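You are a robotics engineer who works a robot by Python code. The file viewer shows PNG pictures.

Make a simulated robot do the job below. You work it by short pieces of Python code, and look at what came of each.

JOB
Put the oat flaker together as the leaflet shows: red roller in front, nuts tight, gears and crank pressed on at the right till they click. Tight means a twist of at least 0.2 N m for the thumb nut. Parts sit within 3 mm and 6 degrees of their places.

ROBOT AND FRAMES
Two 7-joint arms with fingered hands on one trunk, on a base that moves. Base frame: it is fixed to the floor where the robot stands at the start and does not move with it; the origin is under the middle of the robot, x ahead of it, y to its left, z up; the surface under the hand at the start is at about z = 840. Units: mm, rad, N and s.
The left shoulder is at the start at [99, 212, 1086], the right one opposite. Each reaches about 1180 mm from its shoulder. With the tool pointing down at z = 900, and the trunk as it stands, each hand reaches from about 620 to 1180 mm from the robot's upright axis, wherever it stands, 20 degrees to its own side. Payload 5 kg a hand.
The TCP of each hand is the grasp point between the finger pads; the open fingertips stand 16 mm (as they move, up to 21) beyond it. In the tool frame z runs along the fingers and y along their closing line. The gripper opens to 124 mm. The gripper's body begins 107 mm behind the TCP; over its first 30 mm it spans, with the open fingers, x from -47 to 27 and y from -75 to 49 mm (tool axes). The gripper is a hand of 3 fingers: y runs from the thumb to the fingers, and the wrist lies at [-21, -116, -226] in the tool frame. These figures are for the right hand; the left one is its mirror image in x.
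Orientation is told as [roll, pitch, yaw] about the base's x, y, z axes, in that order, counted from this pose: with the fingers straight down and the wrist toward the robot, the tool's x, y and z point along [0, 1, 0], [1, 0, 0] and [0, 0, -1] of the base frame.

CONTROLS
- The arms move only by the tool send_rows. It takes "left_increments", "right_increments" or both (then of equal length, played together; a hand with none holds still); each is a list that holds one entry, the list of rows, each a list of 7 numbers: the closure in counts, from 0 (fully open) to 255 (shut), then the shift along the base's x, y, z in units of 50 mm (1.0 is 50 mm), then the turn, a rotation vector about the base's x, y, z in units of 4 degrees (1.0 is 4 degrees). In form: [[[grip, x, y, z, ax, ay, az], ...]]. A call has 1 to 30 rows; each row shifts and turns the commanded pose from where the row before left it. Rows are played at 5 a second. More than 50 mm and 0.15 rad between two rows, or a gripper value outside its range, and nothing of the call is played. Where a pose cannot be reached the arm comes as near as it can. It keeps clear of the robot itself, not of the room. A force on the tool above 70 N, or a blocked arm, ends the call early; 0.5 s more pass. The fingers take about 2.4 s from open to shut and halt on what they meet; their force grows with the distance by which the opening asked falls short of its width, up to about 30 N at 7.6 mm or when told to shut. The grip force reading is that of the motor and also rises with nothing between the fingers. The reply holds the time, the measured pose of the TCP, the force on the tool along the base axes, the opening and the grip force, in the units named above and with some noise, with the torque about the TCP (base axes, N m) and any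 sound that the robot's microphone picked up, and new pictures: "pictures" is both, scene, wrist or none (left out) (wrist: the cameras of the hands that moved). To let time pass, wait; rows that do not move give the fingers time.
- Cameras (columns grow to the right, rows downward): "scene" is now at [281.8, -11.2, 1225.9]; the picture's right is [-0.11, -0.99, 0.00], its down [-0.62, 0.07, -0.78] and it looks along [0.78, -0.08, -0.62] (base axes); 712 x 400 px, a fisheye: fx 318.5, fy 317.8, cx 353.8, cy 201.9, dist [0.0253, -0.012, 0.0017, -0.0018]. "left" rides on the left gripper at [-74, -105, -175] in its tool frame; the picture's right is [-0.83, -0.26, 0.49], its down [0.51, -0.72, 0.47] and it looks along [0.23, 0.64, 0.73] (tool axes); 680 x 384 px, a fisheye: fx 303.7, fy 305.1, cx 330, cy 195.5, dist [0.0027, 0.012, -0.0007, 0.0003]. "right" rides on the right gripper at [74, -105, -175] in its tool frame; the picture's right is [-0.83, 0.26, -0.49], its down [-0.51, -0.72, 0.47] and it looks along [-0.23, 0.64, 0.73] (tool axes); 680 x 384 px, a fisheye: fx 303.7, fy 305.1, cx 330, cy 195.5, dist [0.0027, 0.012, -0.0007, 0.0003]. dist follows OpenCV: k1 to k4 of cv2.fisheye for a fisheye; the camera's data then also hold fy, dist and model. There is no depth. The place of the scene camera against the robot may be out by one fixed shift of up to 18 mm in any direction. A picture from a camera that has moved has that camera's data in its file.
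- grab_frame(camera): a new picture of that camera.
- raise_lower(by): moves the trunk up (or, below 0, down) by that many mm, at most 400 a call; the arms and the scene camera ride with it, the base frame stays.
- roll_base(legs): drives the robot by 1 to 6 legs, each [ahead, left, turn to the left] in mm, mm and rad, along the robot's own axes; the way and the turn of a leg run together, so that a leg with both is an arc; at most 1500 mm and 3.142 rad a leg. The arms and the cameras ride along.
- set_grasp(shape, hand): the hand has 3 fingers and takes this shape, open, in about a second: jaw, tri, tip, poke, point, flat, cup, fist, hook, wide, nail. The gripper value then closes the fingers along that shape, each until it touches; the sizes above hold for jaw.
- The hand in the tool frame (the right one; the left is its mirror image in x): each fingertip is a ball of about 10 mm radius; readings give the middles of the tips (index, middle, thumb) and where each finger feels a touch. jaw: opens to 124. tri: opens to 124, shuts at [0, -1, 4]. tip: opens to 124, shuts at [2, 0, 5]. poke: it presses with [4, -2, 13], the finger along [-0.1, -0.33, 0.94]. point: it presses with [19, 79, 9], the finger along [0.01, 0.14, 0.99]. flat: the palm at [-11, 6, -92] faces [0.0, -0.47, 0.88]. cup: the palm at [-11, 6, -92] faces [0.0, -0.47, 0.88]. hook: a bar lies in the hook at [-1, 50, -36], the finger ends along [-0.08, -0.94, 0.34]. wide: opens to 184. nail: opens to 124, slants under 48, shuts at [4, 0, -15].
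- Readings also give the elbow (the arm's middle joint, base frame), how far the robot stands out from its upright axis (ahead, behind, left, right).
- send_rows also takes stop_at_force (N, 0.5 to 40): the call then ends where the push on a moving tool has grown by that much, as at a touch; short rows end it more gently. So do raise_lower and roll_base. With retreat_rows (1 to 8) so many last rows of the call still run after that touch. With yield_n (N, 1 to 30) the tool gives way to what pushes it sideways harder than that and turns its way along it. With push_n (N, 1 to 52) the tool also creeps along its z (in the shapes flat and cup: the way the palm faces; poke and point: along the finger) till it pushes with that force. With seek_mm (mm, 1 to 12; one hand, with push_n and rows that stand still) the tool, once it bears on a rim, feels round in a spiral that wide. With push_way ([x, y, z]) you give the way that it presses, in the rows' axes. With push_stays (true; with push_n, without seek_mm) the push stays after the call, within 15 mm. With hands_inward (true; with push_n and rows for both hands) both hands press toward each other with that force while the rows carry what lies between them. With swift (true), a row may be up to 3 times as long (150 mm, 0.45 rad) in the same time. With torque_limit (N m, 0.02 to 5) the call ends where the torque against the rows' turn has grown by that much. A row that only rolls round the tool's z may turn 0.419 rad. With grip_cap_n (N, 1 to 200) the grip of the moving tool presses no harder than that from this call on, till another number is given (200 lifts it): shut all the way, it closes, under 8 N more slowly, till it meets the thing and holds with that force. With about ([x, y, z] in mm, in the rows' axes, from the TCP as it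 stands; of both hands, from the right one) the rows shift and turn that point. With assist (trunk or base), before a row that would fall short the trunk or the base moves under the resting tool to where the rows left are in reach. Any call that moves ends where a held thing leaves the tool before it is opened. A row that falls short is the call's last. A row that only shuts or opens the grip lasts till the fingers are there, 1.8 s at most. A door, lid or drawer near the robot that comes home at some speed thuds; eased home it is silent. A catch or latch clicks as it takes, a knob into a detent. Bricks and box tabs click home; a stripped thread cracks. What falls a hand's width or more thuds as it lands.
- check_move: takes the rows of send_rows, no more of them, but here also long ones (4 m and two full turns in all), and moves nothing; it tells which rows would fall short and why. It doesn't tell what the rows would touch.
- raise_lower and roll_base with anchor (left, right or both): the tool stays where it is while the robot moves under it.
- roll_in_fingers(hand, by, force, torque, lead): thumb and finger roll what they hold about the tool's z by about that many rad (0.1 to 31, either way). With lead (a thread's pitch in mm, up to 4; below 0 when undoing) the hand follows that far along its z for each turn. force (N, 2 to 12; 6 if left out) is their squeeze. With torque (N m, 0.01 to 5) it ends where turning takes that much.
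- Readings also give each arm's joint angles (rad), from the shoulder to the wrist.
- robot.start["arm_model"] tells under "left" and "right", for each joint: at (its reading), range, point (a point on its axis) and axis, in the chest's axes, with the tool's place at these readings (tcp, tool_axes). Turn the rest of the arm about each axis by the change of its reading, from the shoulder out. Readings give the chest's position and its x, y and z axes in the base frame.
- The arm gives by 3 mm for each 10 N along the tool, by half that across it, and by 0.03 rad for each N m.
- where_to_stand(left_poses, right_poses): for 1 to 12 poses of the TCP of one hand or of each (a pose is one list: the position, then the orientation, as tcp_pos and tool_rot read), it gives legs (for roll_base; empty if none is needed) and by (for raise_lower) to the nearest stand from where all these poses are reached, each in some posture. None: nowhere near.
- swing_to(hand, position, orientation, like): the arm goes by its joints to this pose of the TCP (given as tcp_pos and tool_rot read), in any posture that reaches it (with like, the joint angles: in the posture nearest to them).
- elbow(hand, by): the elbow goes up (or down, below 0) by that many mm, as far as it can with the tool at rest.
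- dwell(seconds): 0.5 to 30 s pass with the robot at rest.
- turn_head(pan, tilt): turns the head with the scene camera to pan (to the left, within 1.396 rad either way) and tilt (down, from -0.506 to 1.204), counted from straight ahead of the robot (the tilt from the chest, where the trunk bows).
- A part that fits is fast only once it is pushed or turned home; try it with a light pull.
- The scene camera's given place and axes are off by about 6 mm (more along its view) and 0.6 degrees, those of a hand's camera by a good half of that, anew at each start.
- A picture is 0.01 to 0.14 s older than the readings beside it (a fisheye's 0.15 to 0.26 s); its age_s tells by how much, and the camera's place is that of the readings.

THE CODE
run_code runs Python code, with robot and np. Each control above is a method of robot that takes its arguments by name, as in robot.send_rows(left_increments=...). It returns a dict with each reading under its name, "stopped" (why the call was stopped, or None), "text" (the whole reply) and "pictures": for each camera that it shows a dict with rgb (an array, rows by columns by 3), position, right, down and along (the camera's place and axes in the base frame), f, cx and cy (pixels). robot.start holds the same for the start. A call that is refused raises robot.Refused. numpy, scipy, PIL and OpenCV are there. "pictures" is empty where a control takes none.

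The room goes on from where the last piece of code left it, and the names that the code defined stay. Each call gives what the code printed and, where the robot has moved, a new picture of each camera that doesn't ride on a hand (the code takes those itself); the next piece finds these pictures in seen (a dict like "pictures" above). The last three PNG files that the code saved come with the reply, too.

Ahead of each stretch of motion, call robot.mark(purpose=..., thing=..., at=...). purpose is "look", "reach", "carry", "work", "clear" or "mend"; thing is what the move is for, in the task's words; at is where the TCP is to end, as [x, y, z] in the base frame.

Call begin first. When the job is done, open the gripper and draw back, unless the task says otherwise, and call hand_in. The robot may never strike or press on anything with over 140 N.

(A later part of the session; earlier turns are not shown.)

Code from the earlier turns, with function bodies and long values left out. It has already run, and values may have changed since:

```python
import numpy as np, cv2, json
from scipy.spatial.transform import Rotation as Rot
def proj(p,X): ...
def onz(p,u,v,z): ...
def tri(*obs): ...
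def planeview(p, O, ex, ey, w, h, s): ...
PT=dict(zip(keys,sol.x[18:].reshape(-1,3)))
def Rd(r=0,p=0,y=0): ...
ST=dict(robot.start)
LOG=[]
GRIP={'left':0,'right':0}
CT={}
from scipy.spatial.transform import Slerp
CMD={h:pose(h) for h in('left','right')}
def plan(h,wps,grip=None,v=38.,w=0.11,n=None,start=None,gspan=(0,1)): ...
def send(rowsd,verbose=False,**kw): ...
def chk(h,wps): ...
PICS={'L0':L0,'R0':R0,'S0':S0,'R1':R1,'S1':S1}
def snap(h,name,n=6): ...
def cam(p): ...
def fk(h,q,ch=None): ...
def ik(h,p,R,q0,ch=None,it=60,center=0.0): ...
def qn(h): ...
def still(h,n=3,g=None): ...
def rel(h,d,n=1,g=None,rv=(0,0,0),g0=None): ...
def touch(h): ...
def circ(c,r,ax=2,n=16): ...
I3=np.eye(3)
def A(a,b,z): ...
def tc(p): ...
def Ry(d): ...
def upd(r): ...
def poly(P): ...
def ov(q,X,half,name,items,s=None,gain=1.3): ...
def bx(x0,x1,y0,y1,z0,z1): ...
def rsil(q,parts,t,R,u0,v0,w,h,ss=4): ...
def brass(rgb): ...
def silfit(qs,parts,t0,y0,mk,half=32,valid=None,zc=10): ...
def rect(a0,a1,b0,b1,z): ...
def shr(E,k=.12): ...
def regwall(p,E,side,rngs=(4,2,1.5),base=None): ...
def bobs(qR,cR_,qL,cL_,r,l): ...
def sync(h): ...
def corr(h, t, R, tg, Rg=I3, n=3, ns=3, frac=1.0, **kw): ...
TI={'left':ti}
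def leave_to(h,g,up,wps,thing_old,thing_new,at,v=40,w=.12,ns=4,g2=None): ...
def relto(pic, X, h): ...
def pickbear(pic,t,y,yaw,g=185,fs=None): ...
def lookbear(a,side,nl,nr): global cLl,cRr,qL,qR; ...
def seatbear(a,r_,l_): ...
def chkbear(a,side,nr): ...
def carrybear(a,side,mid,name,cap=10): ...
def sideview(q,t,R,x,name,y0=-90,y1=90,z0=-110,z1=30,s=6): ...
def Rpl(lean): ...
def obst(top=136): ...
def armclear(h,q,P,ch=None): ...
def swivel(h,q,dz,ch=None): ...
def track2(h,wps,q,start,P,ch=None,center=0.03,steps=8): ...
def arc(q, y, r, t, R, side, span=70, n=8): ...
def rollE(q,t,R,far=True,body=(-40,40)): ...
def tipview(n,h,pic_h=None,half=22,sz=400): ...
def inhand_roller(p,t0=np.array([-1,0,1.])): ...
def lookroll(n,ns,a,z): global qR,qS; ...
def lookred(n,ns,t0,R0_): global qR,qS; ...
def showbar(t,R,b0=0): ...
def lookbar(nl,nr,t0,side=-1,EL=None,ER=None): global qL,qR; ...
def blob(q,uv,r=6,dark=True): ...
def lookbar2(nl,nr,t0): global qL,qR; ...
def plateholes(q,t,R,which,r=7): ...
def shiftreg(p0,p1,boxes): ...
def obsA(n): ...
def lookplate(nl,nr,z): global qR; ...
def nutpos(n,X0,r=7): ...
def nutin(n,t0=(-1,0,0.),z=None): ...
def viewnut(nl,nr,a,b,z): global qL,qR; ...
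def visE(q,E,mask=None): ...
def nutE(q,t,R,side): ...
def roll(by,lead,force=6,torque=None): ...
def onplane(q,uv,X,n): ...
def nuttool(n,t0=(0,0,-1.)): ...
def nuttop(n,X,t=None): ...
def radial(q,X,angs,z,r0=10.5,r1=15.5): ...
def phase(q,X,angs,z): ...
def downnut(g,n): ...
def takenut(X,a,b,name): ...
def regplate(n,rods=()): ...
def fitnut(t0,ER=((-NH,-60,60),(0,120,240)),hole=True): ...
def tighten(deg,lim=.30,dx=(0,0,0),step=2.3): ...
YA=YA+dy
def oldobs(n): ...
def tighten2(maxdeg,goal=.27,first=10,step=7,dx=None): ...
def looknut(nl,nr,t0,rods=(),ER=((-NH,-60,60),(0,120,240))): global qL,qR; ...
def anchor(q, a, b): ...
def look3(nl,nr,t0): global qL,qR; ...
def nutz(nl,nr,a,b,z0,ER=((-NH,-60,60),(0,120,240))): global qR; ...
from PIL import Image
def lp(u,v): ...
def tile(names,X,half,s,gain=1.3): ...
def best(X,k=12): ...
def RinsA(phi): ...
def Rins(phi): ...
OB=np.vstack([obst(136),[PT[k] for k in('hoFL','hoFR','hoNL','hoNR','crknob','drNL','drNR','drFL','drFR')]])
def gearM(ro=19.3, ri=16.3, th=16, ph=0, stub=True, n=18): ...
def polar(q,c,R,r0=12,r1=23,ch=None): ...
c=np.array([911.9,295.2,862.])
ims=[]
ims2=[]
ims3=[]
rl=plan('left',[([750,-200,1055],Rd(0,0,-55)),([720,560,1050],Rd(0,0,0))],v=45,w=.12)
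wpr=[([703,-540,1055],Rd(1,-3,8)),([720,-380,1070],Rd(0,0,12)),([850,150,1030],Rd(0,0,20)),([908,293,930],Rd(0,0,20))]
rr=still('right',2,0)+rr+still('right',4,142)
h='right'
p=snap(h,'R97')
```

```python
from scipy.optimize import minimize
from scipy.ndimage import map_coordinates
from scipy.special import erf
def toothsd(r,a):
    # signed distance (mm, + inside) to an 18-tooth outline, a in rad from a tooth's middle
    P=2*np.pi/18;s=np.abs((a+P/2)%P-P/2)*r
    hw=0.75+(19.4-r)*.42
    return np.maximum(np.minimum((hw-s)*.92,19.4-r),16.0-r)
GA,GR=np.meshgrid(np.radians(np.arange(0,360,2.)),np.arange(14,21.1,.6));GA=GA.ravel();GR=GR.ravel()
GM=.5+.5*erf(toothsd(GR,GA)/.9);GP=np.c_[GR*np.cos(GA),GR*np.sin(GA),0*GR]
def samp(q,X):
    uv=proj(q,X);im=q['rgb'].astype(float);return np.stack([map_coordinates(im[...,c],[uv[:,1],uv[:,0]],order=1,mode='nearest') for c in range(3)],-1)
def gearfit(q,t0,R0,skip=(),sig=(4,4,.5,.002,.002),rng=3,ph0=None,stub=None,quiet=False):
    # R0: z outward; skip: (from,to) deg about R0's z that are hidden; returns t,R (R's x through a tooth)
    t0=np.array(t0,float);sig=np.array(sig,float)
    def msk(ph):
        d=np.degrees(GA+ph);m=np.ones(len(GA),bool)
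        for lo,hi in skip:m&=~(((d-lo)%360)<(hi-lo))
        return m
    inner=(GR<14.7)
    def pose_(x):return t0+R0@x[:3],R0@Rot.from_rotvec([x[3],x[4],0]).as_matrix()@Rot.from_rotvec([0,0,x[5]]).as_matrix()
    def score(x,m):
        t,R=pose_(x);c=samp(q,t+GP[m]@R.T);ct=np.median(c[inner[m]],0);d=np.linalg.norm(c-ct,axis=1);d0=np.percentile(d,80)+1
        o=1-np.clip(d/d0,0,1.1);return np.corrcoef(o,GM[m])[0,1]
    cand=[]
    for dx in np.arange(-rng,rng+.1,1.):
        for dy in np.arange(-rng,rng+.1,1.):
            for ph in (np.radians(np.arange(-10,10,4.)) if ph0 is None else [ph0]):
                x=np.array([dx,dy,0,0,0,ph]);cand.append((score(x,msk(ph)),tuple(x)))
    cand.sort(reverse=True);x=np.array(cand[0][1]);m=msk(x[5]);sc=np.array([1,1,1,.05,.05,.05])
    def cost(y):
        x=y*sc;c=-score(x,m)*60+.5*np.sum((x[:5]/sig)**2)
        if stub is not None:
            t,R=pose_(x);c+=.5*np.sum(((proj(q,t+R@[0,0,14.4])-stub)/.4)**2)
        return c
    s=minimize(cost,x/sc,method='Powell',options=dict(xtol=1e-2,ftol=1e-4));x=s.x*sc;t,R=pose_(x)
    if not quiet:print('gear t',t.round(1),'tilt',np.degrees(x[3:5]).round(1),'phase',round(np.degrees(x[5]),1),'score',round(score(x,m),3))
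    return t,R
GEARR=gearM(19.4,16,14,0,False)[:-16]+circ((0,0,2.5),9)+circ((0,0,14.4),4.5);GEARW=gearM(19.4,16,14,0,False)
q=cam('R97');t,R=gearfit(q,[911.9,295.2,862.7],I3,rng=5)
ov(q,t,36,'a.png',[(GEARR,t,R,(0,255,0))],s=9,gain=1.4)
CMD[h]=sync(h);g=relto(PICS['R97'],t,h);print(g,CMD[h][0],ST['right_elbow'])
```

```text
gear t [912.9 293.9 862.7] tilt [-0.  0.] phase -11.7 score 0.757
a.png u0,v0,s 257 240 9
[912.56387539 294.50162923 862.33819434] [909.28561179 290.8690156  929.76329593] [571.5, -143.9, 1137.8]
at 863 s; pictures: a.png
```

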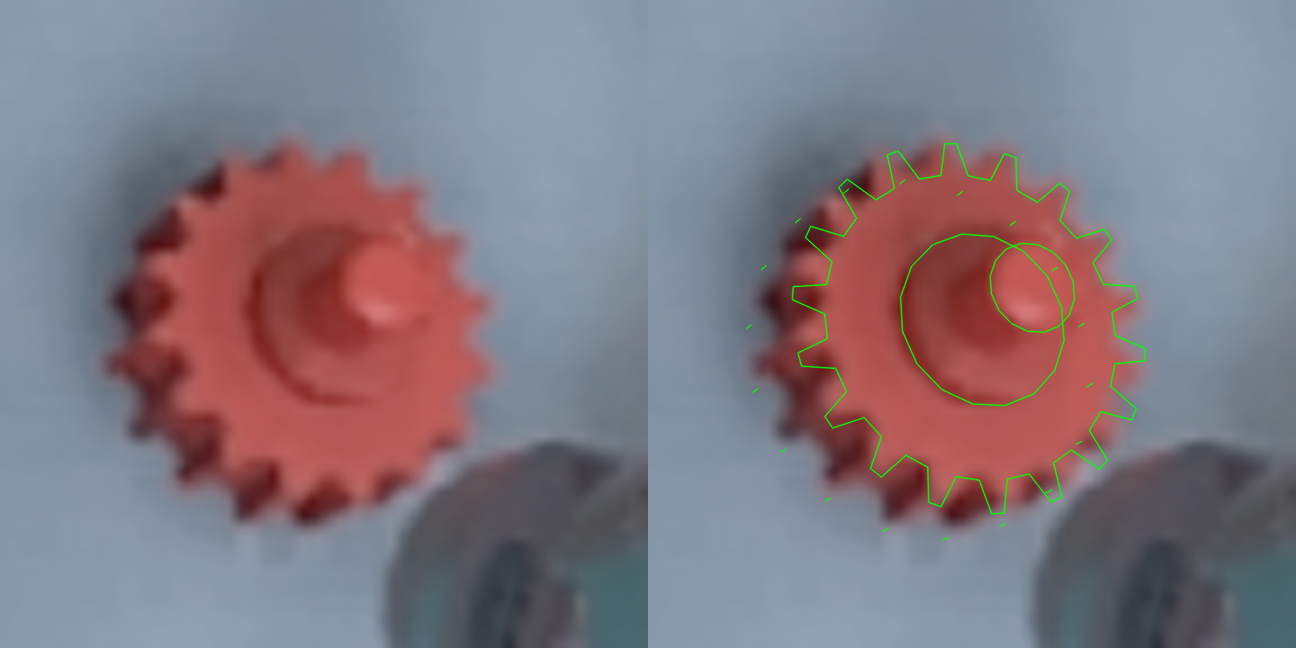

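```python
NT=16
def toothsd(r,a):
    P=2*np.pi/NT;s=np.abs((a+P/2)%P-P/2)*r
    hw=0.8+(19.5-r)*.47
    return np.maximum(np.minimum((hw-s)*.9,19.5-r),16.1-r)
GM=.5+.5*erf(toothsd(GR,GA)/.9)
def gearM(stub,th=12):
    P=[]
    for k in range(NT):
        for da,r in((-8.3,16.1),(-2.4,19.5),(2.4,19.5),(8.3,16.1)):
            a=np.radians(k*360/NT+da);P.append(np.array([r*np.cos(a),r*np.sin(a),0]))
    E=list(zip(P,P[1:]+P[:1]))
    for k in range(NT):
        a=np.radians(k*360/NT);p=np.array([19.5*np.cos(a),19.5*np.sin(a),0]);E.append((p-[0,0,th],p-[0,0,th-1.5]))
    return E+(circ((0,0,2.5),9)+circ((0,0,14.4),4.5) if stub else circ((0,0,0),3))
GEARR=gearM(1);GEARW=gearM(0)
for n,f in(('L85','b.png'),('L75','c.png'),('R97','a.png')):
    q=cam(n);t,R=gearfit(q,[911.9,295.2,862.7],I3,rng=3)
    ov(q,t,36,f,[(GEARR,t,R,(0,255,0))],s=8,gain=1.4)
g=relto(PICS['R97'],t,h);print(g)
```

```text
gear t [913.3 294.1 862.7] tilt [0. 0.] phase 7.5 score 0.934
b.png u0,v0,s 417 101 8
gear t [912.5 296.6 862.7] tilt [0. 0.] phase 7.9 score 0.827
c.png u0,v0,s 351 61 8
gear t [913.3 294.1 862.7] tilt [0. 0.] phase 7.5 score 0.939
a.png u0,v0,s 257 239 8
[912.88102317 294.68897683 862.34978444]
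at 863 s; pictures: b.png, c.png, a.png
```

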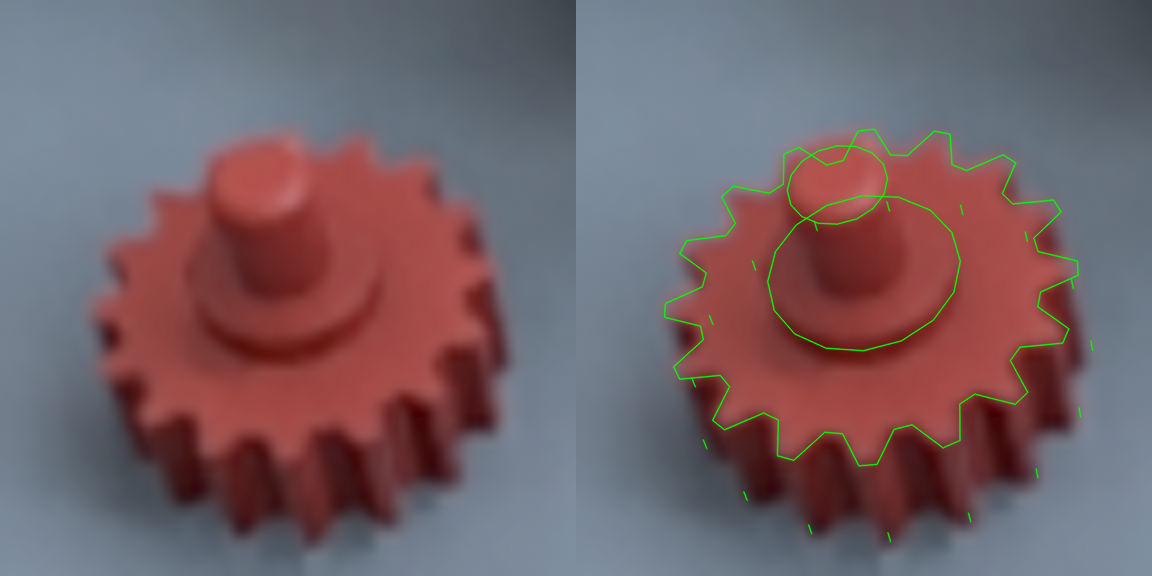

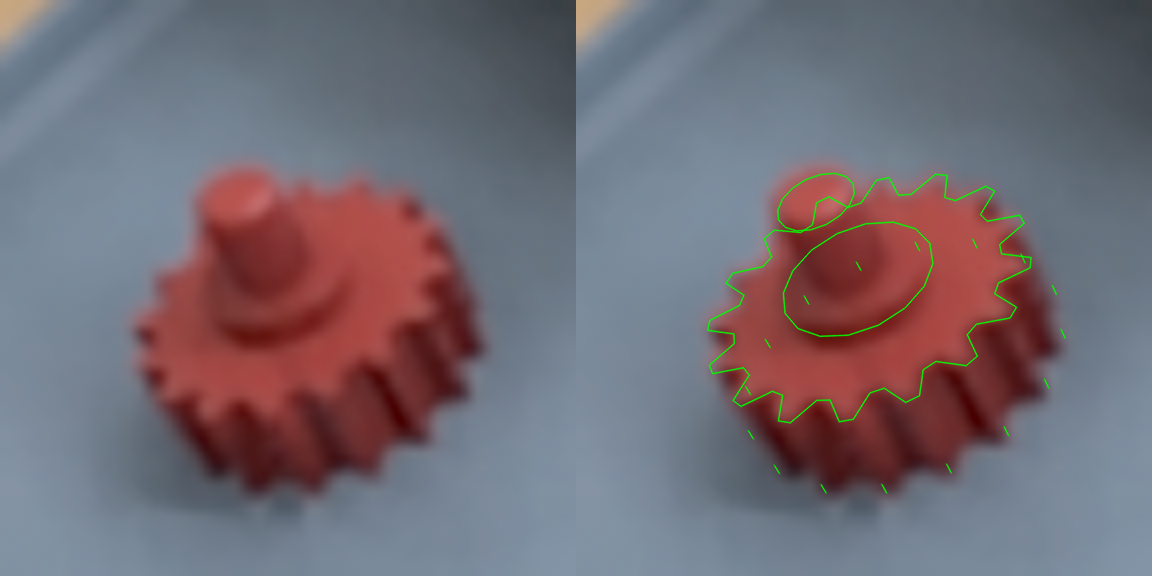

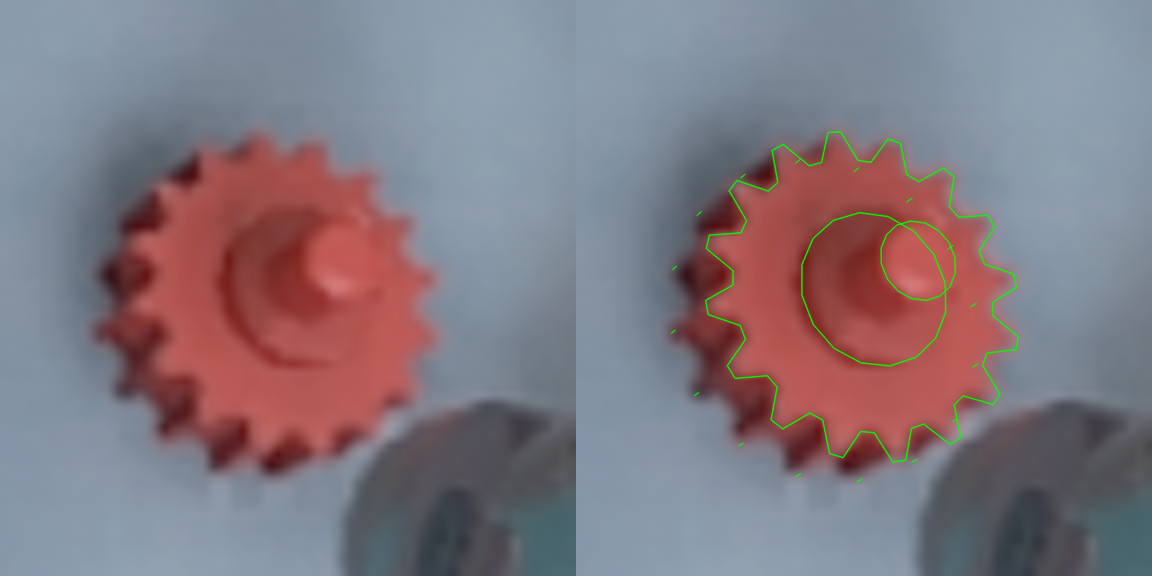

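```python
RZO=np.diag([1.,-1,-1])  # gear axes (z outward) in the tool frame
def geartool(n,t0,R0=None,model=GEARR,skip=(),sig=(4,4,.7,.002,.002),rng=3,f='a.png',**kw):
    p=snap('right',n);q=tc(p);t,R=gearfit(q,t0,RZO if R0 is None else R0,skip=skip,sig=sig,rng=rng,**kw)
    ov(q,t,44,f,[(model,t,R,(0,255,0))],s=7,gain=1.5);return t,R
Rg=CMD[h][1];g2=g-Rg@[.2,.9,0]
r=send({h:plan(h,[([g2[0],g2[1],890],Rg),([g2[0],g2[1],868],Rg)],v=18)+still(h,3)},stop_at_force=4)
zt=sync(h)[0][2]-862.5
t,R=geartool('R98',[0,1,zt],skip=((30,170),))
print(zt)
```

```text
DEV right [-2.6  2.1 -0. ] 0.001
  >> ["right joints allow a turn about the tool's z of: [0.873, -1.222]"]
right: t=866.5 pos=[909.5, 296.3, 868.0] rpy=[-0.2, -0.1, 20.1] F=[-0.1, 0.2, 0.2] T=[0.0, -0.01, -0.01] open=54.9 gf=0.0
gear t [-0.9  0.5  5.5] tilt [-0. -0.] phase -13.4 score 0.899
a.png u0,v0,s 284 216 7
5.452425489419966
at 867 s; pictures: scene, a.png
```

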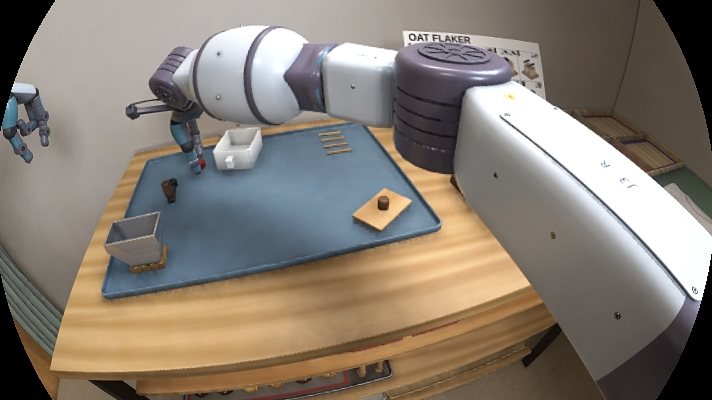

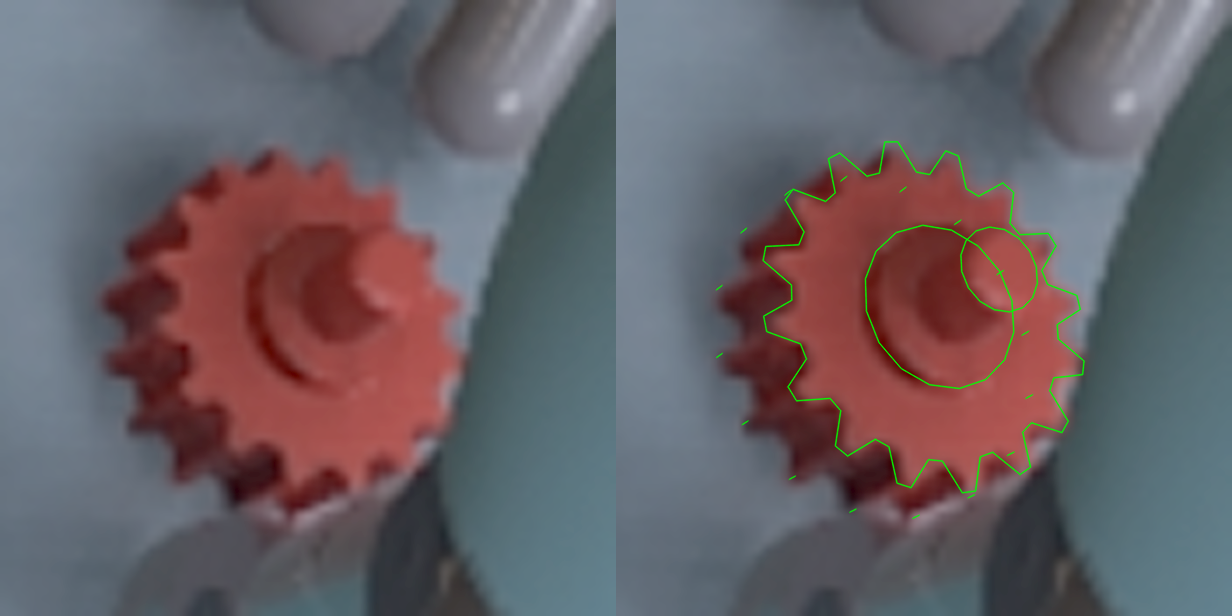

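```python
CMD[h]=sync(h);Rg=CMD[h][1]
r=send({h:rel(h,Rg@[-.8,-.3,5.0],4,g=156)+still(h,2,156)},stop_at_force=2.5);touch(h)
zt=sync(h)[0][2]-862.5
t,R=geartool('R99',[0,1,zt],skip=((30,170),),f='b.png');print(zt)
if zt<1.8 and abs(t[0])<2.2:
    r=send({h:still(h,1,255)+still(h,1,255)},grip_cap_n=16);touch(h)
    robot.mark(purpose='carry',thing='red gear',at=A(-17.8,-100,92).round().tolist())
    r=send({h:plan(h,[(CMD[h][0]+[0,0,25],None)],v=10)+still(h,1)});touch(h)
    t,R=geartool('R100',[0,1,zt],skip=((30,170),))
```

```text
>> ["right joints allow a turn about the tool's z of: [0.873, -1.222]"]
right: t=867.9 pos=[912.2, 295.3, 863.4] rpy=[-0.2, -0.1, 20.1] F=[0.2, 0.6, 0.6] T=[0.02, 0.01, -0.02] open=47.9 gf=0.1
right {'right_fingertips': [[11.6, 34.0, 4.9], [-12.7, 34.4, 5.0], [-0.5, -35.0, 2.5]]}
gear t [-0.2  0.2  1.3] tilt [-0. -0.] phase 9.1 score 0.892
b.png u0,v0,s 286 214 7
1.2613669647560073
  >> ["right joints allow a turn about the tool's z of: [0.873, -1.222]"]
right: t=869.8 pos=[912.2, 295.4, 863.7] rpy=[-0.2, -0.1, 20.1] F=[-0.1, 0.6, 0.9] T=[0.01, 0.01, 0.02] open=24.9 gf=11.4
right {'right_fingertips': [[13.2, 20.4, 4.6], [-11.9, 21.7, 5.2], [0.9, -24.9, 3.3]], 'right_touch': [[10.1, 13.0, 5.5], [-9.9, 14.9, 4.5], [-2.0, -18.7, 5.7]]}
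  >> ["right joints allow a turn about the tool's z of: [0.873, -1.222]"]
right: t=871.1 pos=[911.2, 295.0, 890.0] rpy=[-0.2, -0.1, 20.1] F=[-0.1, 0.1, 0.4] T=[0.0, 0.0, -0.01] open=24.6 gf=11.5
right {'right_fingertips': [[13.2, 20.4, 4.6], [-11.9, 21.7, 5.2], [-0.1, -25.8, 2.6]], 'right_touch': [[10.2, 12.9, 5.6], [-10.0, 14.2, 5.3], [-1.7, -18.4, 6.0]]}
gear t [ 0.5 -1.7  1.1] tilt [-0.  0.] phase 9.1 score 0.761
a.png u0,v0,s 285 216 7
at 871 s; pictures: scene, b.png, a.png
```

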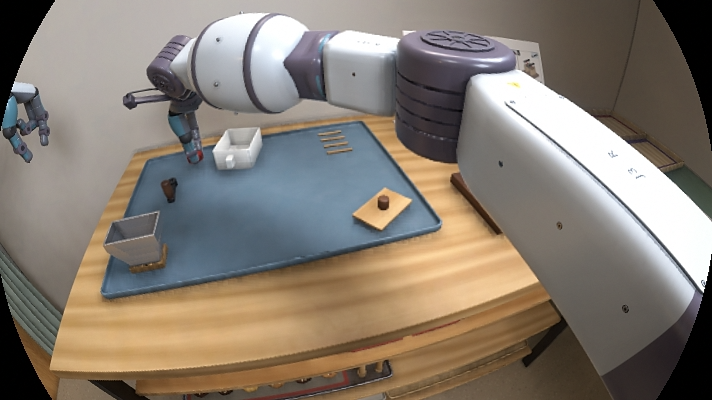

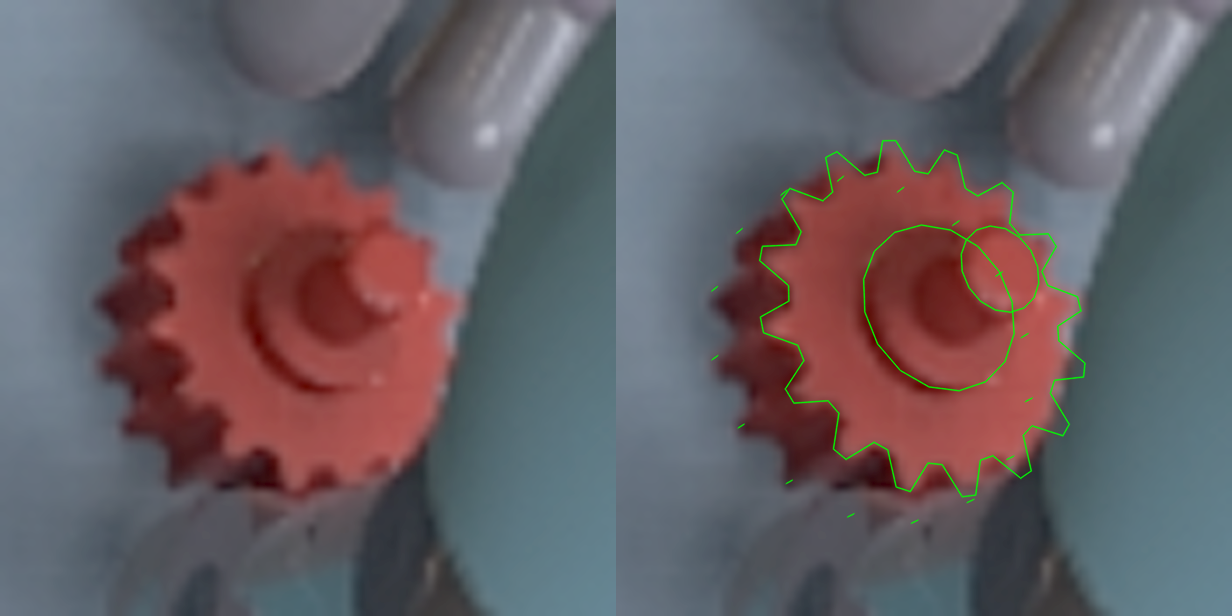

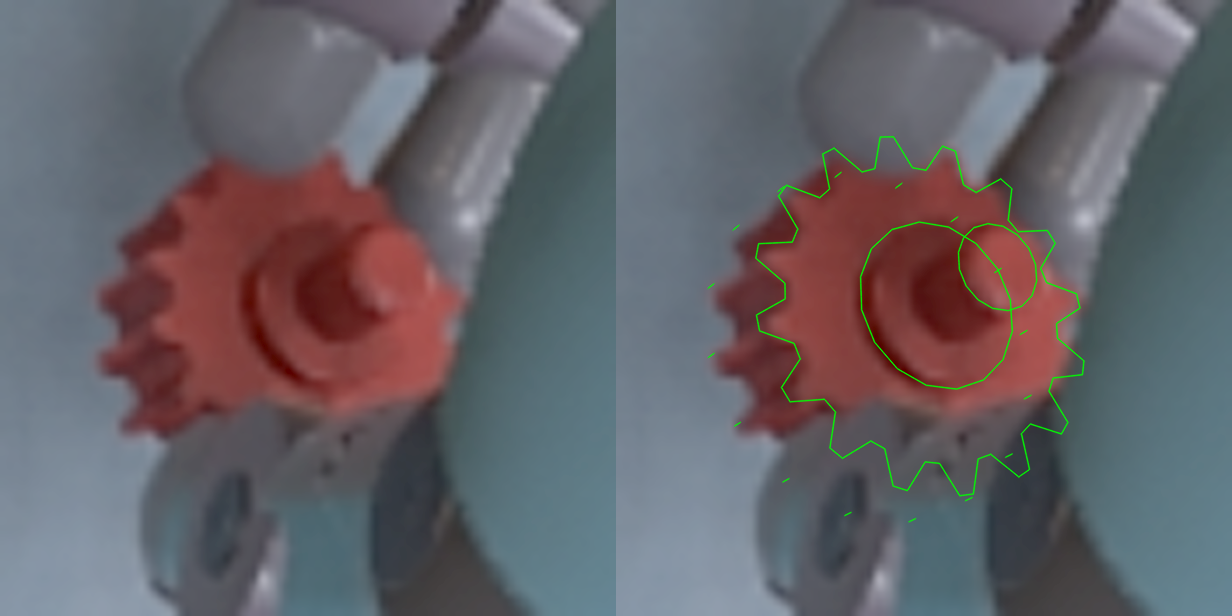

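```python
TI[h]=np.array([.3,-1.6,1.2]);PHI=22;RI=Rins(PHI)
def Rmix(R0,R1,s):return Slerp([0,1],Rot.from_matrix([R0,R1]))(s).as_matrix()
r=upd(robot.set_grasp(shape='poke',hand='left'));GRIP['left']=0;touch('left')
CMD['left']=sync('left');CMD[h]=sync(h);R0=CMD[h][1]
tg=A(-17.8,-114,91.8)-RI@TI[h]
wpr=[([895,260,985],R0),([730,-300,1075],Rmix(R0,RI,.3)),(A(-18,-140,175),Rmix(R0,RI,.8)),(A(-18,-135,105),RI),(tg,RI)]
RL=Rd(0,0,YA+3 if abs(YA)>1 else np.degrees(YA)+3)
wpl=[([715,150,1065],Rd(0,0,6)),(A(-38,40,185),RL),(A(-36,4,150),RL)]
q=track2('right',wpr,qn('right'),CMD['right'],OB);q=track2('left',wpl,qn('left'),CMD['left'],OB)
chk('right',wpr);chk('left',wpl)
rr=plan('right',wpr,v=40,w=.11);rl=plan('left',wpl,v=42,w=.11);print(len(rr),len(rl),YA)
```

```text
left {'left_fingertips': [[-4.2, 5.2, 5.0], [13.0, -4.1, -51.6], [-16.2, -2.1, -43.0]]}
[895. 260. 985.] [-0. -0. 20.] [ 2.35  0.01 -1.51  1.13  1.21 -1.23  0.83] err 0.0 cam 108 el [ 573. -180. 1157.] clear 82 354
[ 730. -300. 1075.] [23. 17.  5.] [ 2.29  1.1  -1.23  1.71  1.76 -1.5   0.74] err 0.0 cam 108 el [ 344. -623. 1120.] clear 126 222
[ 735. -528. 1041.] [62. 54. -2.] [ 2.16  1.19 -1.25  1.07  2.22 -1.77  0.89] err 0.0 cam 108 el [ 310. -643. 1087.] clear 107 223
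[ 734. -523.  971.] [90. 68. 11.] [ 1.95  1.24 -1.22  1.1   2.43 -1.66  1.11] err 0.0 cam 108 el [ 285. -653. 1050.] clear 147 186
[ 730. -504.  956.] [90. 68. 11.] [ 1.86  1.25 -1.14  1.17  2.41 -1.62  1.13] err 0.0 cam 108 el [ 277. -655. 1037.] clear 126 181
[ 715.  150. 1065.] [0. 0. 6.] [ 2.49  0.86 -1.45  2.05  1.27 -1.6   1.26] err 0.0 cam 108 el [ 422.  552. 1186.] clear 213 458
[ 680. -355. 1051.] [ 0.  0. 14.] [ 2.57 -0.21 -1.55  1.35  1.3  -1.74  1.76] err 0.0 cam 108 el [ 528.   78. 1254.] clear 122 324
[ 689. -390. 1016.] [ 0.  0. 14.] [ 2.55 -0.29 -1.61  1.26  1.3  -1.68  1.75] err 0.0 cam 108 el [ 521.   42. 1238.] clear 96 314
every row is in reach
right fingertips at the last pose, as now bent (base frame): [[748.0, -494.0, 942.0], [725.0, -499.0, 932.0], [719.0, -502.0, 980.0]]
left hand would fall short: row 1, 2, 3 (row 1: the arm would meet the other arm; short by 89.0 mm and 0.035 rad; the last pose is in reach with the trunk moved by -50.0 mm; with assist the robot looks for a place from which the rows are in reach)
left fingertips at the last pose, as now bent (base frame): [[693.0, -392.0, 1008.0], [680.0, -378.0, 1064.0], [688.0, -405.0, 1056.0]]
33 26 11.173248057976622
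at 873 s; pictures: scene
```

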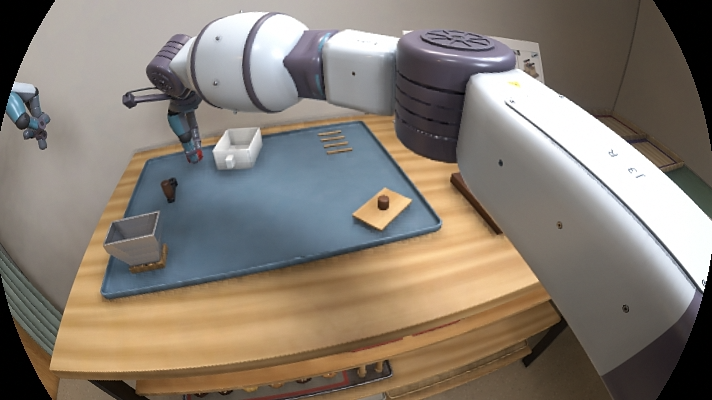

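```python
RL=Rd(0,0,7)
wpl=[([715,150,1065],Rd(0,0,3)),(A(-38,30,185),RL),(A(-37,-4,148),RL)]
rr=plan('right',wpr,n=30);rl=plan('left',wpl,n=26)
rl=still('left',30-len(rl))+rl
def trace(h,rows):
    p,R=CMD[h];out=[]
    for r_ in rows:
        p=p+np.array(r_[1:4])*50;R=Rot.from_rotvec(np.radians(4)*np.array(r_[4:7])).as_matrix()@R;out.append((p,R))
    return out
def spacing(rl,rr):
    ql,qr=qn('left'),qn('right');out=[]
    N=max(len(rl),len(rr));tl=trace('left',rl);tr=trace('right',rr)
    for i in range(N):
        pl,Rl=tl[min(i,len(tl)-1)];pr,Rr=tr[min(i,len(tr)-1)]
        ql=ik('left',pl,Rl,ql,it=8,center=.03)[0];qr=ik('right',pr,Rr,qr,it=8,center=.03)[0]
        t,R,ax,pt=fk('left',ql);P=[(t,20),(t+R@[0,0,-60],50),(t+R@[0,-20,-120],55),(t+R@CT['left']['pos'],25)]+[(pt[5]+(pt[3]-pt[5])*s,60) for s in(0,.33,.66,1)]
        out.append(round(min(armclear('right',qr,[p])-r_ for p,r_ in P)))
    return out
sp=spacing(rl,rr);print(len(rr),len(rl),sp)
if min(sp)>45:
    r=send({'left':rl,'right':rr});r=send({'left':still('left',3),'right':still('right',3)});touch('right')
    snap('left','L97');snap('right','R101')
    Image.fromarray(np.vstack([PICS['L97']['rgb'],PICS['R101']['rgb']])).resize((1360,1536),Image.LANCZOS).save('a.png')
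```

```text
32 30 [170, 174, 187, 202, 214, 210, 199, 191, 187, 186, 187, 190, 194, 198, 203, 205, 205, 201, 202, 211, 222, 234, 245, 254, 244, 224, 202, 183, 167, 165, 162, 154]
  >> ["left joints allow a turn about the tool's z of: [2.967, -1.92]", "right joints allow a turn about the tool's z of: [2.094, -2.269]", 'heard: thud', 'stopped in row 11 (right hand): the held thing left the tool; the commanded pose is now the measured one']
STOPPED stopped in row 11 (right hand): the held thing left the tool; the commanded pose is now the measured one
left: t=875.2 pos=[721.0, 418.4, 1057.8] rpy=[-0.3, -0.2, 1.1] F=[0.6, 1.9, -1.4] T=[-0.21, 0.05, -0.02] open=0.1 gf=0.0
right: t=875.2 pos=[831.7, 110.9, 1037.4] rpy=[7.7, 5.1, 13.8] F=[-0.5, 1.8, -0.3] T=[-0.16, 0.03, 0.01] open=5.6 gf=0.2
DEV left [-1.3 -9.7  4.7] 0.009
DEV right [-0.4 -6.8  1.9] 0.009
  >> ["left joints allow a turn about the tool's z of: [2.967, -1.745]", "right joints allow a turn about the tool's z of: [2.094, -2.269]"]
left: t=876.7 pos=[719.7, 408.7, 1062.5] rpy=[0.2, -0.4, 1.1] F=[0.9, 0.2, 1.1] T=[0.01, 0.0, -0.01] open=0.1 gf=0.0
right: t=876.7 pos=[831.3, 104.1, 1039.3] rpy=[8.3, 4.9, 13.9] F=[0.1, 0.0, 0.4] T=[0.01, 0.01, -0.01] open=0.1 gf=16.4
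right {'right_fingertips': [[11.2, 5.5, 5.5], [-12.7, 4.1, 4.4], [0.0, -5.9, 2.9]]}
at 878 s; pictures: scene, a.png
```

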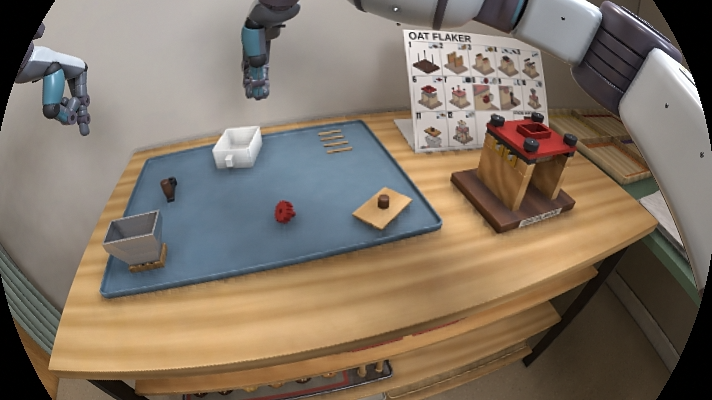

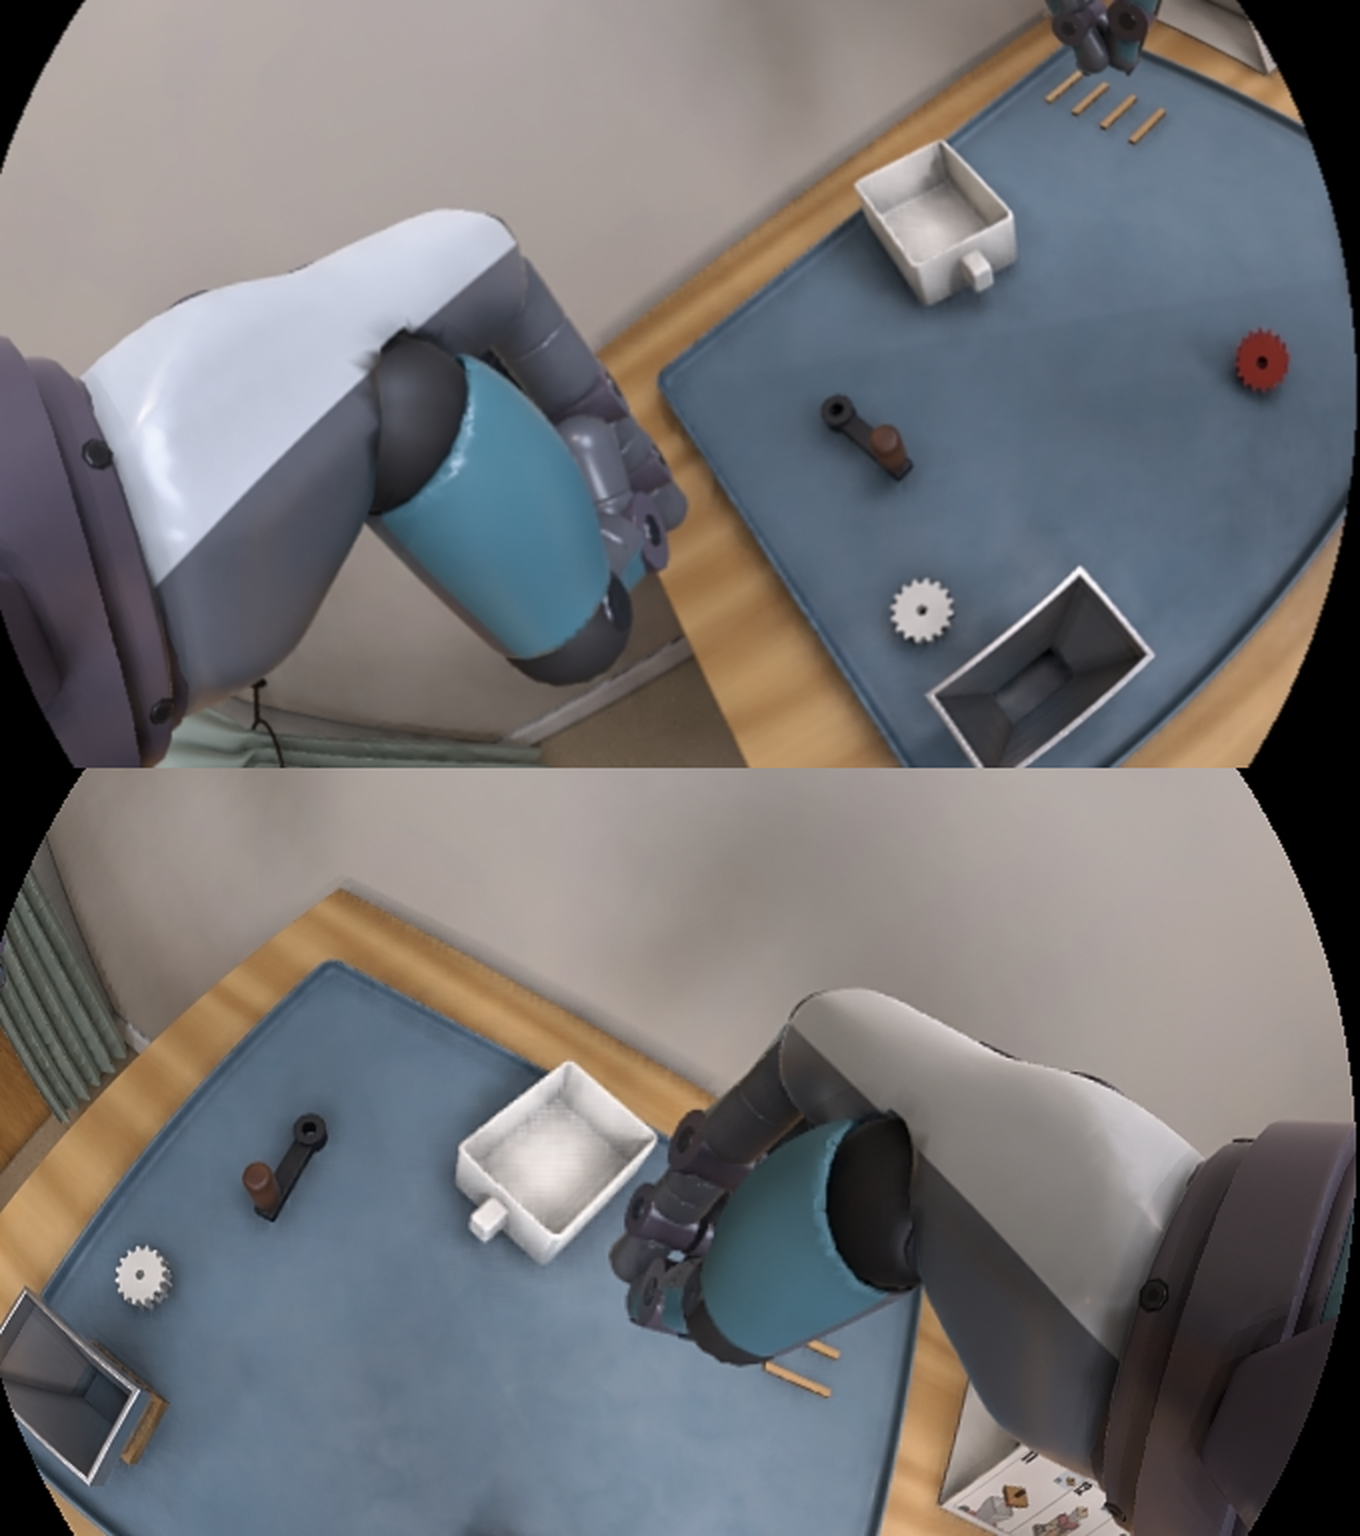

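```python
for l in LOG:
    for hh in('left','right'):
        if l.get(hh+'_tcp_pos') and l[hh+'_tcp_pos'][2]<872 and (l.get(hh+'_touch') or l['stopped']):
            print(l['t'],hh[0],l[hh+'_shape'],l[hh+'_tcp_pos'],np.degrees(l[hh+'_tool_rot']).round(),'F',l[hh+'_force'],'op',l[hh+'_opening'],l[hh+'_finger_force'],l[hh+'_fingertips'],l.get(hh+'_touch'),'STOP' if l['stopped'] else '')
snap('scene','S21')
qa=cam('L97');qb=cam('S21')
print(tri((qa,631,181),(qb,285,211)))
```

```text
90.7 l tip [813.0, 269.6, 867.3] [ 0. -0.  9.] F [0.1, -0.5, -0.5] op 15.7 8.0 [[-4.5, 15.5, 4.9], [12.6, -4.0, -68.3], [-0.1, -16.3, 1.8]] [[-1.7, 14.5, 6.6], None, [0.2, -10.2, 2.3]] 
113.8 l tip [908.2, 93.1, 865.9] [-0. -0. 60.] F [-1.0, 1.1, 0.6] op 20.8 6.1 [[-2.6, 19.1, 4.2], [13.5, -3.7, -68.7], [0.1, -19.3, 3.3]] [[-2.4, 13.7, 5.5], None, [-0.4, -11.5, 2.8]] 
137.5 l tip [965.6, 95.2, 867.3] [-0. -0. 13.] F [0.8, 0.5, -0.7] op 16.2 4.1 [[-3.0, 17.1, 5.9], [13.0, -3.3, -66.9], [0.0, -21.1, 3.4]] [[-2.0, 11.6, 6.7], None, [0.5, -13.8, 3.6]] 
159.5 l tip [893.9, 351.0, 868.0] [ 0. -0. -6.] F [-0.6, 0.9, 1.0] op 16.5 6.3 [[-3.1, 17.0, 6.3], [11.8, -4.0, -68.4], [0.3, -20.6, 3.8]] [[-3.6, 11.1, 5.1], None, [-1.0, -13.2, 4.1]] 
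185.2 r jaw [942.5, -41.9, 871.5] [ 0. -5. 11.] F [0.7, -0.2, -0.3] op 29.1 30.3 [[7.5, 22.4, 4.5], [-14.7, 24.1, 3.9], [0.2, -24.5, 2.6]] [[8.2, 17.6, 6.0], [-15.4, 17.0, 6.0], [0.2, -17.4, 4.9]] 
190.5 r jaw [942.1, -38.7, 868.0] [-0. -5. 11.] F [-4.0, 1.0, 4.2] op 37.8 0.0 [[7.6, 28.9, 5.0], [-17.1, 26.9, 4.4], [-0.2, -30.1, 3.9]] [None, [-15.7, 51.8, 0.2], None] 
192.0 r jaw [942.6, -39.9, 867.4] [-0. -5. 11.] F [-0.7, 0.2, 2.9] op 32.8 0.1 [[7.6, 26.7, 5.4], [-15.7, 25.9, 5.0], [-0.3, -28.8, 3.9]] [None, [-16.1, 50.6, -0.5], None] 
193.5 r jaw [941.1, -38.6, 866.3] [-0. -8. 11.] F [2.0, -0.9, 4.3] op 31.7 0.1 [[8.3, 25.5, 4.6], [-16.2, 27.8, 5.1], [-0.1, -27.2, 3.9]] [[7.8, 18.0, 3.6], [-16.2, 18.1, 3.4], [4.2, -30.7, 15.9]] 
194.4 r jaw [939.5, -40.1, 865.4] [-0. -8. 11.] F [2.3, 0.8, 2.5] op 31.8 17.8 [[8.8, 25.4, 6.1], [-15.4, 25.7, 5.3], [0.6, -23.9, 3.3]] [[8.4, 19.1, 4.3], [-14.4, 19.3, 3.9], [1.0, -17.5, 5.0]] 
228.6 r jaw [1005.2, -26.8, 864.0] [ 0. -5. 11.] F [0.8, 0.4, 0.6] op 31.0 17.9 [[7.5, 25.2, 5.1], [-16.1, 25.7, 5.1], [0.2, -24.7, 2.5]] [[8.4, 17.7, 3.8], [-16.0, 18.2, 4.9], [1.4, -17.7, 4.1]] 
263.8 l jaw [771.4, -33.0, 861.5] [-0. -1. 12.] F [-0.2, -0.2, -0.1] op 33.0 0.1 [[-8.3, 26.1, 4.9], [14.5, 28.0, 5.1], [0.7, -27.8, 4.1]] None STOP
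264.3 l jaw [771.4, -33.0, 861.3] [-0. -1. 12.] F [0.2, -0.5, 2.2] op 33.0 0.1 [[-8.3, 26.1, 4.9], [14.5, 28.0, 5.1], [0.7, -27.8, 4.1]] [None, None, [-4.7, -32.4, 16.1]] 
265.8 l jaw [771.0, -33.1, 861.2] [-0. -1. 12.] F [-1.0, 0.7, 1.8] op 13.0 13.0 [[-8.8, 14.0, 4.9], [15.5, 15.3, 4.4], [-0.5, -17.3, 3.7]] [[-8.2, 7.2, 4.6], [16.5, 8.9, 4.4], [-1.1, -10.3, 6.2]] 
288.7 l jaw [894.6, -56.0, 862.5] [ 0. -1. 11.] F [0.1, 0.5, 0.1] op 26.6 0.0 [[-8.5, 22.5, 4.5], [15.6, 25.1, 4.4], [-0.3, -23.9, 4.0]] None STOP
289.1 l jaw [894.6, -56.1, 862.3] [ 0. -1. 11.] F [-0.5, -0.3, 1.9] op 26.6 0.0 [[-8.5, 22.5, 4.5], [15.6, 25.1, 4.4], [-0.3, -23.9, 4.0]] [None, None, [-5.2, -28.3, 16.6]] 
290.6 l jaw [894.3, -56.1, 862.2] [ 0. -1. 11.] F [-0.4, -0.6, 2.6] op 12.1 11.6 [[-9.5, 14.7, 4.2], [16.4, 15.3, 4.3], [0.0, -17.4, 3.9]] [[-7.6, 8.9, 5.0], [15.7, 7.6, 4.8], [0.0, -11.8, 5.9]] 
310.7 l jaw [767.9, 114.8, 870.2] [  0.  -1. -79.] F [-0.1, 0.7, 0.7] op 65.8 0.1 [[-8.5, 42.6, 4.1], [16.2, 42.4, 4.7], [-0.3, -44.0, 3.9]] None STOP
312.0 l jaw [767.9, 114.6, 870.0] [  0.  -1. -79.] F [0.1, -0.9, -0.2] op 52.9 15.5 [[-9.7, 34.6, 5.3], [16.4, 35.9, 5.3], [-0.4, -37.5, 2.5]] [[-8.4, 29.0, 4.8], [15.9, 28.8, 5.6], [-0.6, -30.8, 4.5]] 
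333.7 l tip [842.6, -133.0, 861.5] [-0.  0. -5.] F [0.7, 0.2, 0.7] op 40.1 0.0 [[-1.0, 31.2, 5.2], [12.4, -5.1, -56.6], [-0.1, -32.3, 4.9]] [[-4.3, 34.2, 17.1], None, None] STOP
335.1 l tip [840.5, -134.4, 860.4] [-0.  0. -5.] F [0.4, -0.4, 0.1] op 28.9 7.9 [[-1.9, 21.0, 4.1], [12.8, -5.0, -68.9], [0.0, -22.2, 2.8]] [[-1.9, 13.0, 3.6], None, [1.2, -14.2, 3.0]] 
503.2 l tip [698.4, 209.3, 862.0] [ 0. -0. -8.] F [1.4, -0.9, 1.2] op 20.4 8.2 [[-2.0, 17.8, 5.4], [12.8, -3.7, -65.4], [-0.3, -23.9, 3.0]] [[-2.4, 11.9, 6.6], None, [1.0, -15.0, 2.5]] 
628.0 l tip [812.1, 402.1, 861.6] [-0.  0. -5.] F [-0.5, -0.3, 0.4] op 23.8 7.9 [[-2.0, 19.3, 5.0], [13.4, -4.9, -61.3], [0.7, -22.5, 2.9]] [[-1.9, 11.7, 5.0], None, [0.4, -12.9, 2.4]] 
736.3 l tip [889.3, 419.2, 862.9] [-0. -0. -5.] F [-0.8, 0.2, 0.0] op 19.0 7.8 [[-1.9, 19.5, 4.8], [11.4, -5.4, -65.0], [-0.2, -21.3, 3.6]] [[-2.5, 11.1, 4.5], None, [0.9, -13.3, 3.8]] 
869.8 r tri [912.2, 295.4, 863.7] [-0. -0. 20.] F [-0.1, 0.6, 0.9] op 24.9 11.4 [[13.2, 20.4, 4.6], [-11.9, 21.7, 5.2], [0.9, -24.9, 3.3]] [[10.1, 13.0, 5.5], [-9.9, 14.9, 4.5], [-2.0, -18.7, 5.7]] 
(array([703.23275725,  66.68958234, 863.06073661]), [1.5, 1.5])
at 878 s; pictures: none, as the robot has not moved
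```

```python
for l in LOG[-6:]:
    print(l['t'],l['right_opening'],l['right_finger_force'],l['right_fingertips'],l.get('right_touch'),l['right_force'])
print(LOG[-2]['text'])
X=np.array([703.2,66.7,863.])
t1=tile(['L97','S21'],X,26,12,1.5)
Image.fromarray(np.hstack(t1)).save('a.png')
for n in('L97','S21'):
    q=cam(n);print(n,proj(q,X),q['position'])
```

```text
867.9 47.9 0.1 [[11.6, 34.0, 4.9], [-12.7, 34.4, 5.0], [-0.5, -35.0, 2.5]] None [0.2, 0.6, 0.6]
869.8 24.9 11.4 [[13.2, 20.4, 4.6], [-11.9, 21.7, 5.2], [0.9, -24.9, 3.3]] [[10.1, 13.0, 5.5], [-9.9, 14.9, 4.5], [-2.0, -18.7, 5.7]] [-0.1, 0.6, 0.9]
871.1 24.6 11.5 [[13.2, 20.4, 4.6], [-11.9, 21.7, 5.2], [-0.1, -25.8, 2.6]] [[10.2, 12.9, 5.6], [-10.0, 14.2, 5.3], [-1.7, -18.4, 6.0]] [-0.1, 0.1, 0.4]
872.7 24.6 11.3 [[13.2, 20.4, 4.6], [-11.9, 21.7, 5.2], [-0.1, -25.8, 2.6]] [[9.7, 12.7, 5.7], [-10.1, 13.6, 5.1], [-2.1, -17.8, 6.0]] [0.2, -0.1, -0.5]
875.2 5.6 0.2 [[12.0, 12.6, 4.6], [-12.2, 12.2, 5.4], [-0.2, -14.9, 3.5]] None [-0.5, 1.8, -0.3]
876.7 0.1 16.4 [[11.2, 5.5, 5.5], [-12.7, 4.1, 4.4], [0.0, -5.9, 2.9]] None [0.1, 0.0, 0.4]
t: 875.2
left_tcp_pos: [721.0, 418.4, 1057.8]
left_tool_rot: [-0.005, -0.004, 0.02]
left_force: [0.6, 1.9, -1.4]
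left_wrist_torque: [-0.21, 0.05, -0.02]
left_opening: 0.1
left_finger_force: 0.0
left_shape: poke
left_fingertips: [[-5.3, 0.9, 4.5], [12.6, -4.2, -56.8], [-7.7, -3.7, -49.9]]
left_joint angles: [2.592, 1.292, -1.576, 1.93, 1.398, -1.365, 0.672]
left_elbow: [252.3, 662.9, 1145.3]
right_tcp_pos: [831.7, 110.9, 1037.4]
right_tool_rot: [0.135, 0.089, 0.241]
right_force: [-0.5, 1.8, -0.3]
right_wrist_torque: [-0.16, 0.03, 0.01]
right_opening: 5.6
right_finger_force: 0.2
right_shape: tri
right_fingertips: [[12.0, 12.6, 4.6], [-12.2, 12.2, 5.4], [-0.2, -14.9, 3.5]]
right_joint angles: [2.414, 0.377, -1.471, 1.517, 1.381, -1.319, 0.991]
right_elbow: [548.1, -354.4, 1180.6]
left joints allow a turn about the tool's z of: [2.967, -1.92]
right joints allow a turn about the tool's z of: [2.094, -2.269]
trunk travel left (down, up): [-276.0, 288.0]
robot x, y, heading: [2.4, 0.9, -0.003]
stands out: [902.0, 297.0, 750.0, 427.0]
chest position: [84.7, 8.5, 1095.6]
chest axes: [[0.8052, -0.0039, -0.5931], [-0.0004, 1.0, -0.0071], [0.5931, 0.006, 0.8051]]
head pan, tilt: [-0.106, 0.672]
heard: thud
stopped in row 11 (right hand): the held thing left the tool; the commanded pose is now the measured one
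L97 [631.17667174 179.87153914] [ 616.19960012  334.12109357 1232.90721024]
S21 [284.52381044 211.77973689] [ 283.21485127   -8.96182578 1216.93990876]
at 878 s; pictures: a.png
```

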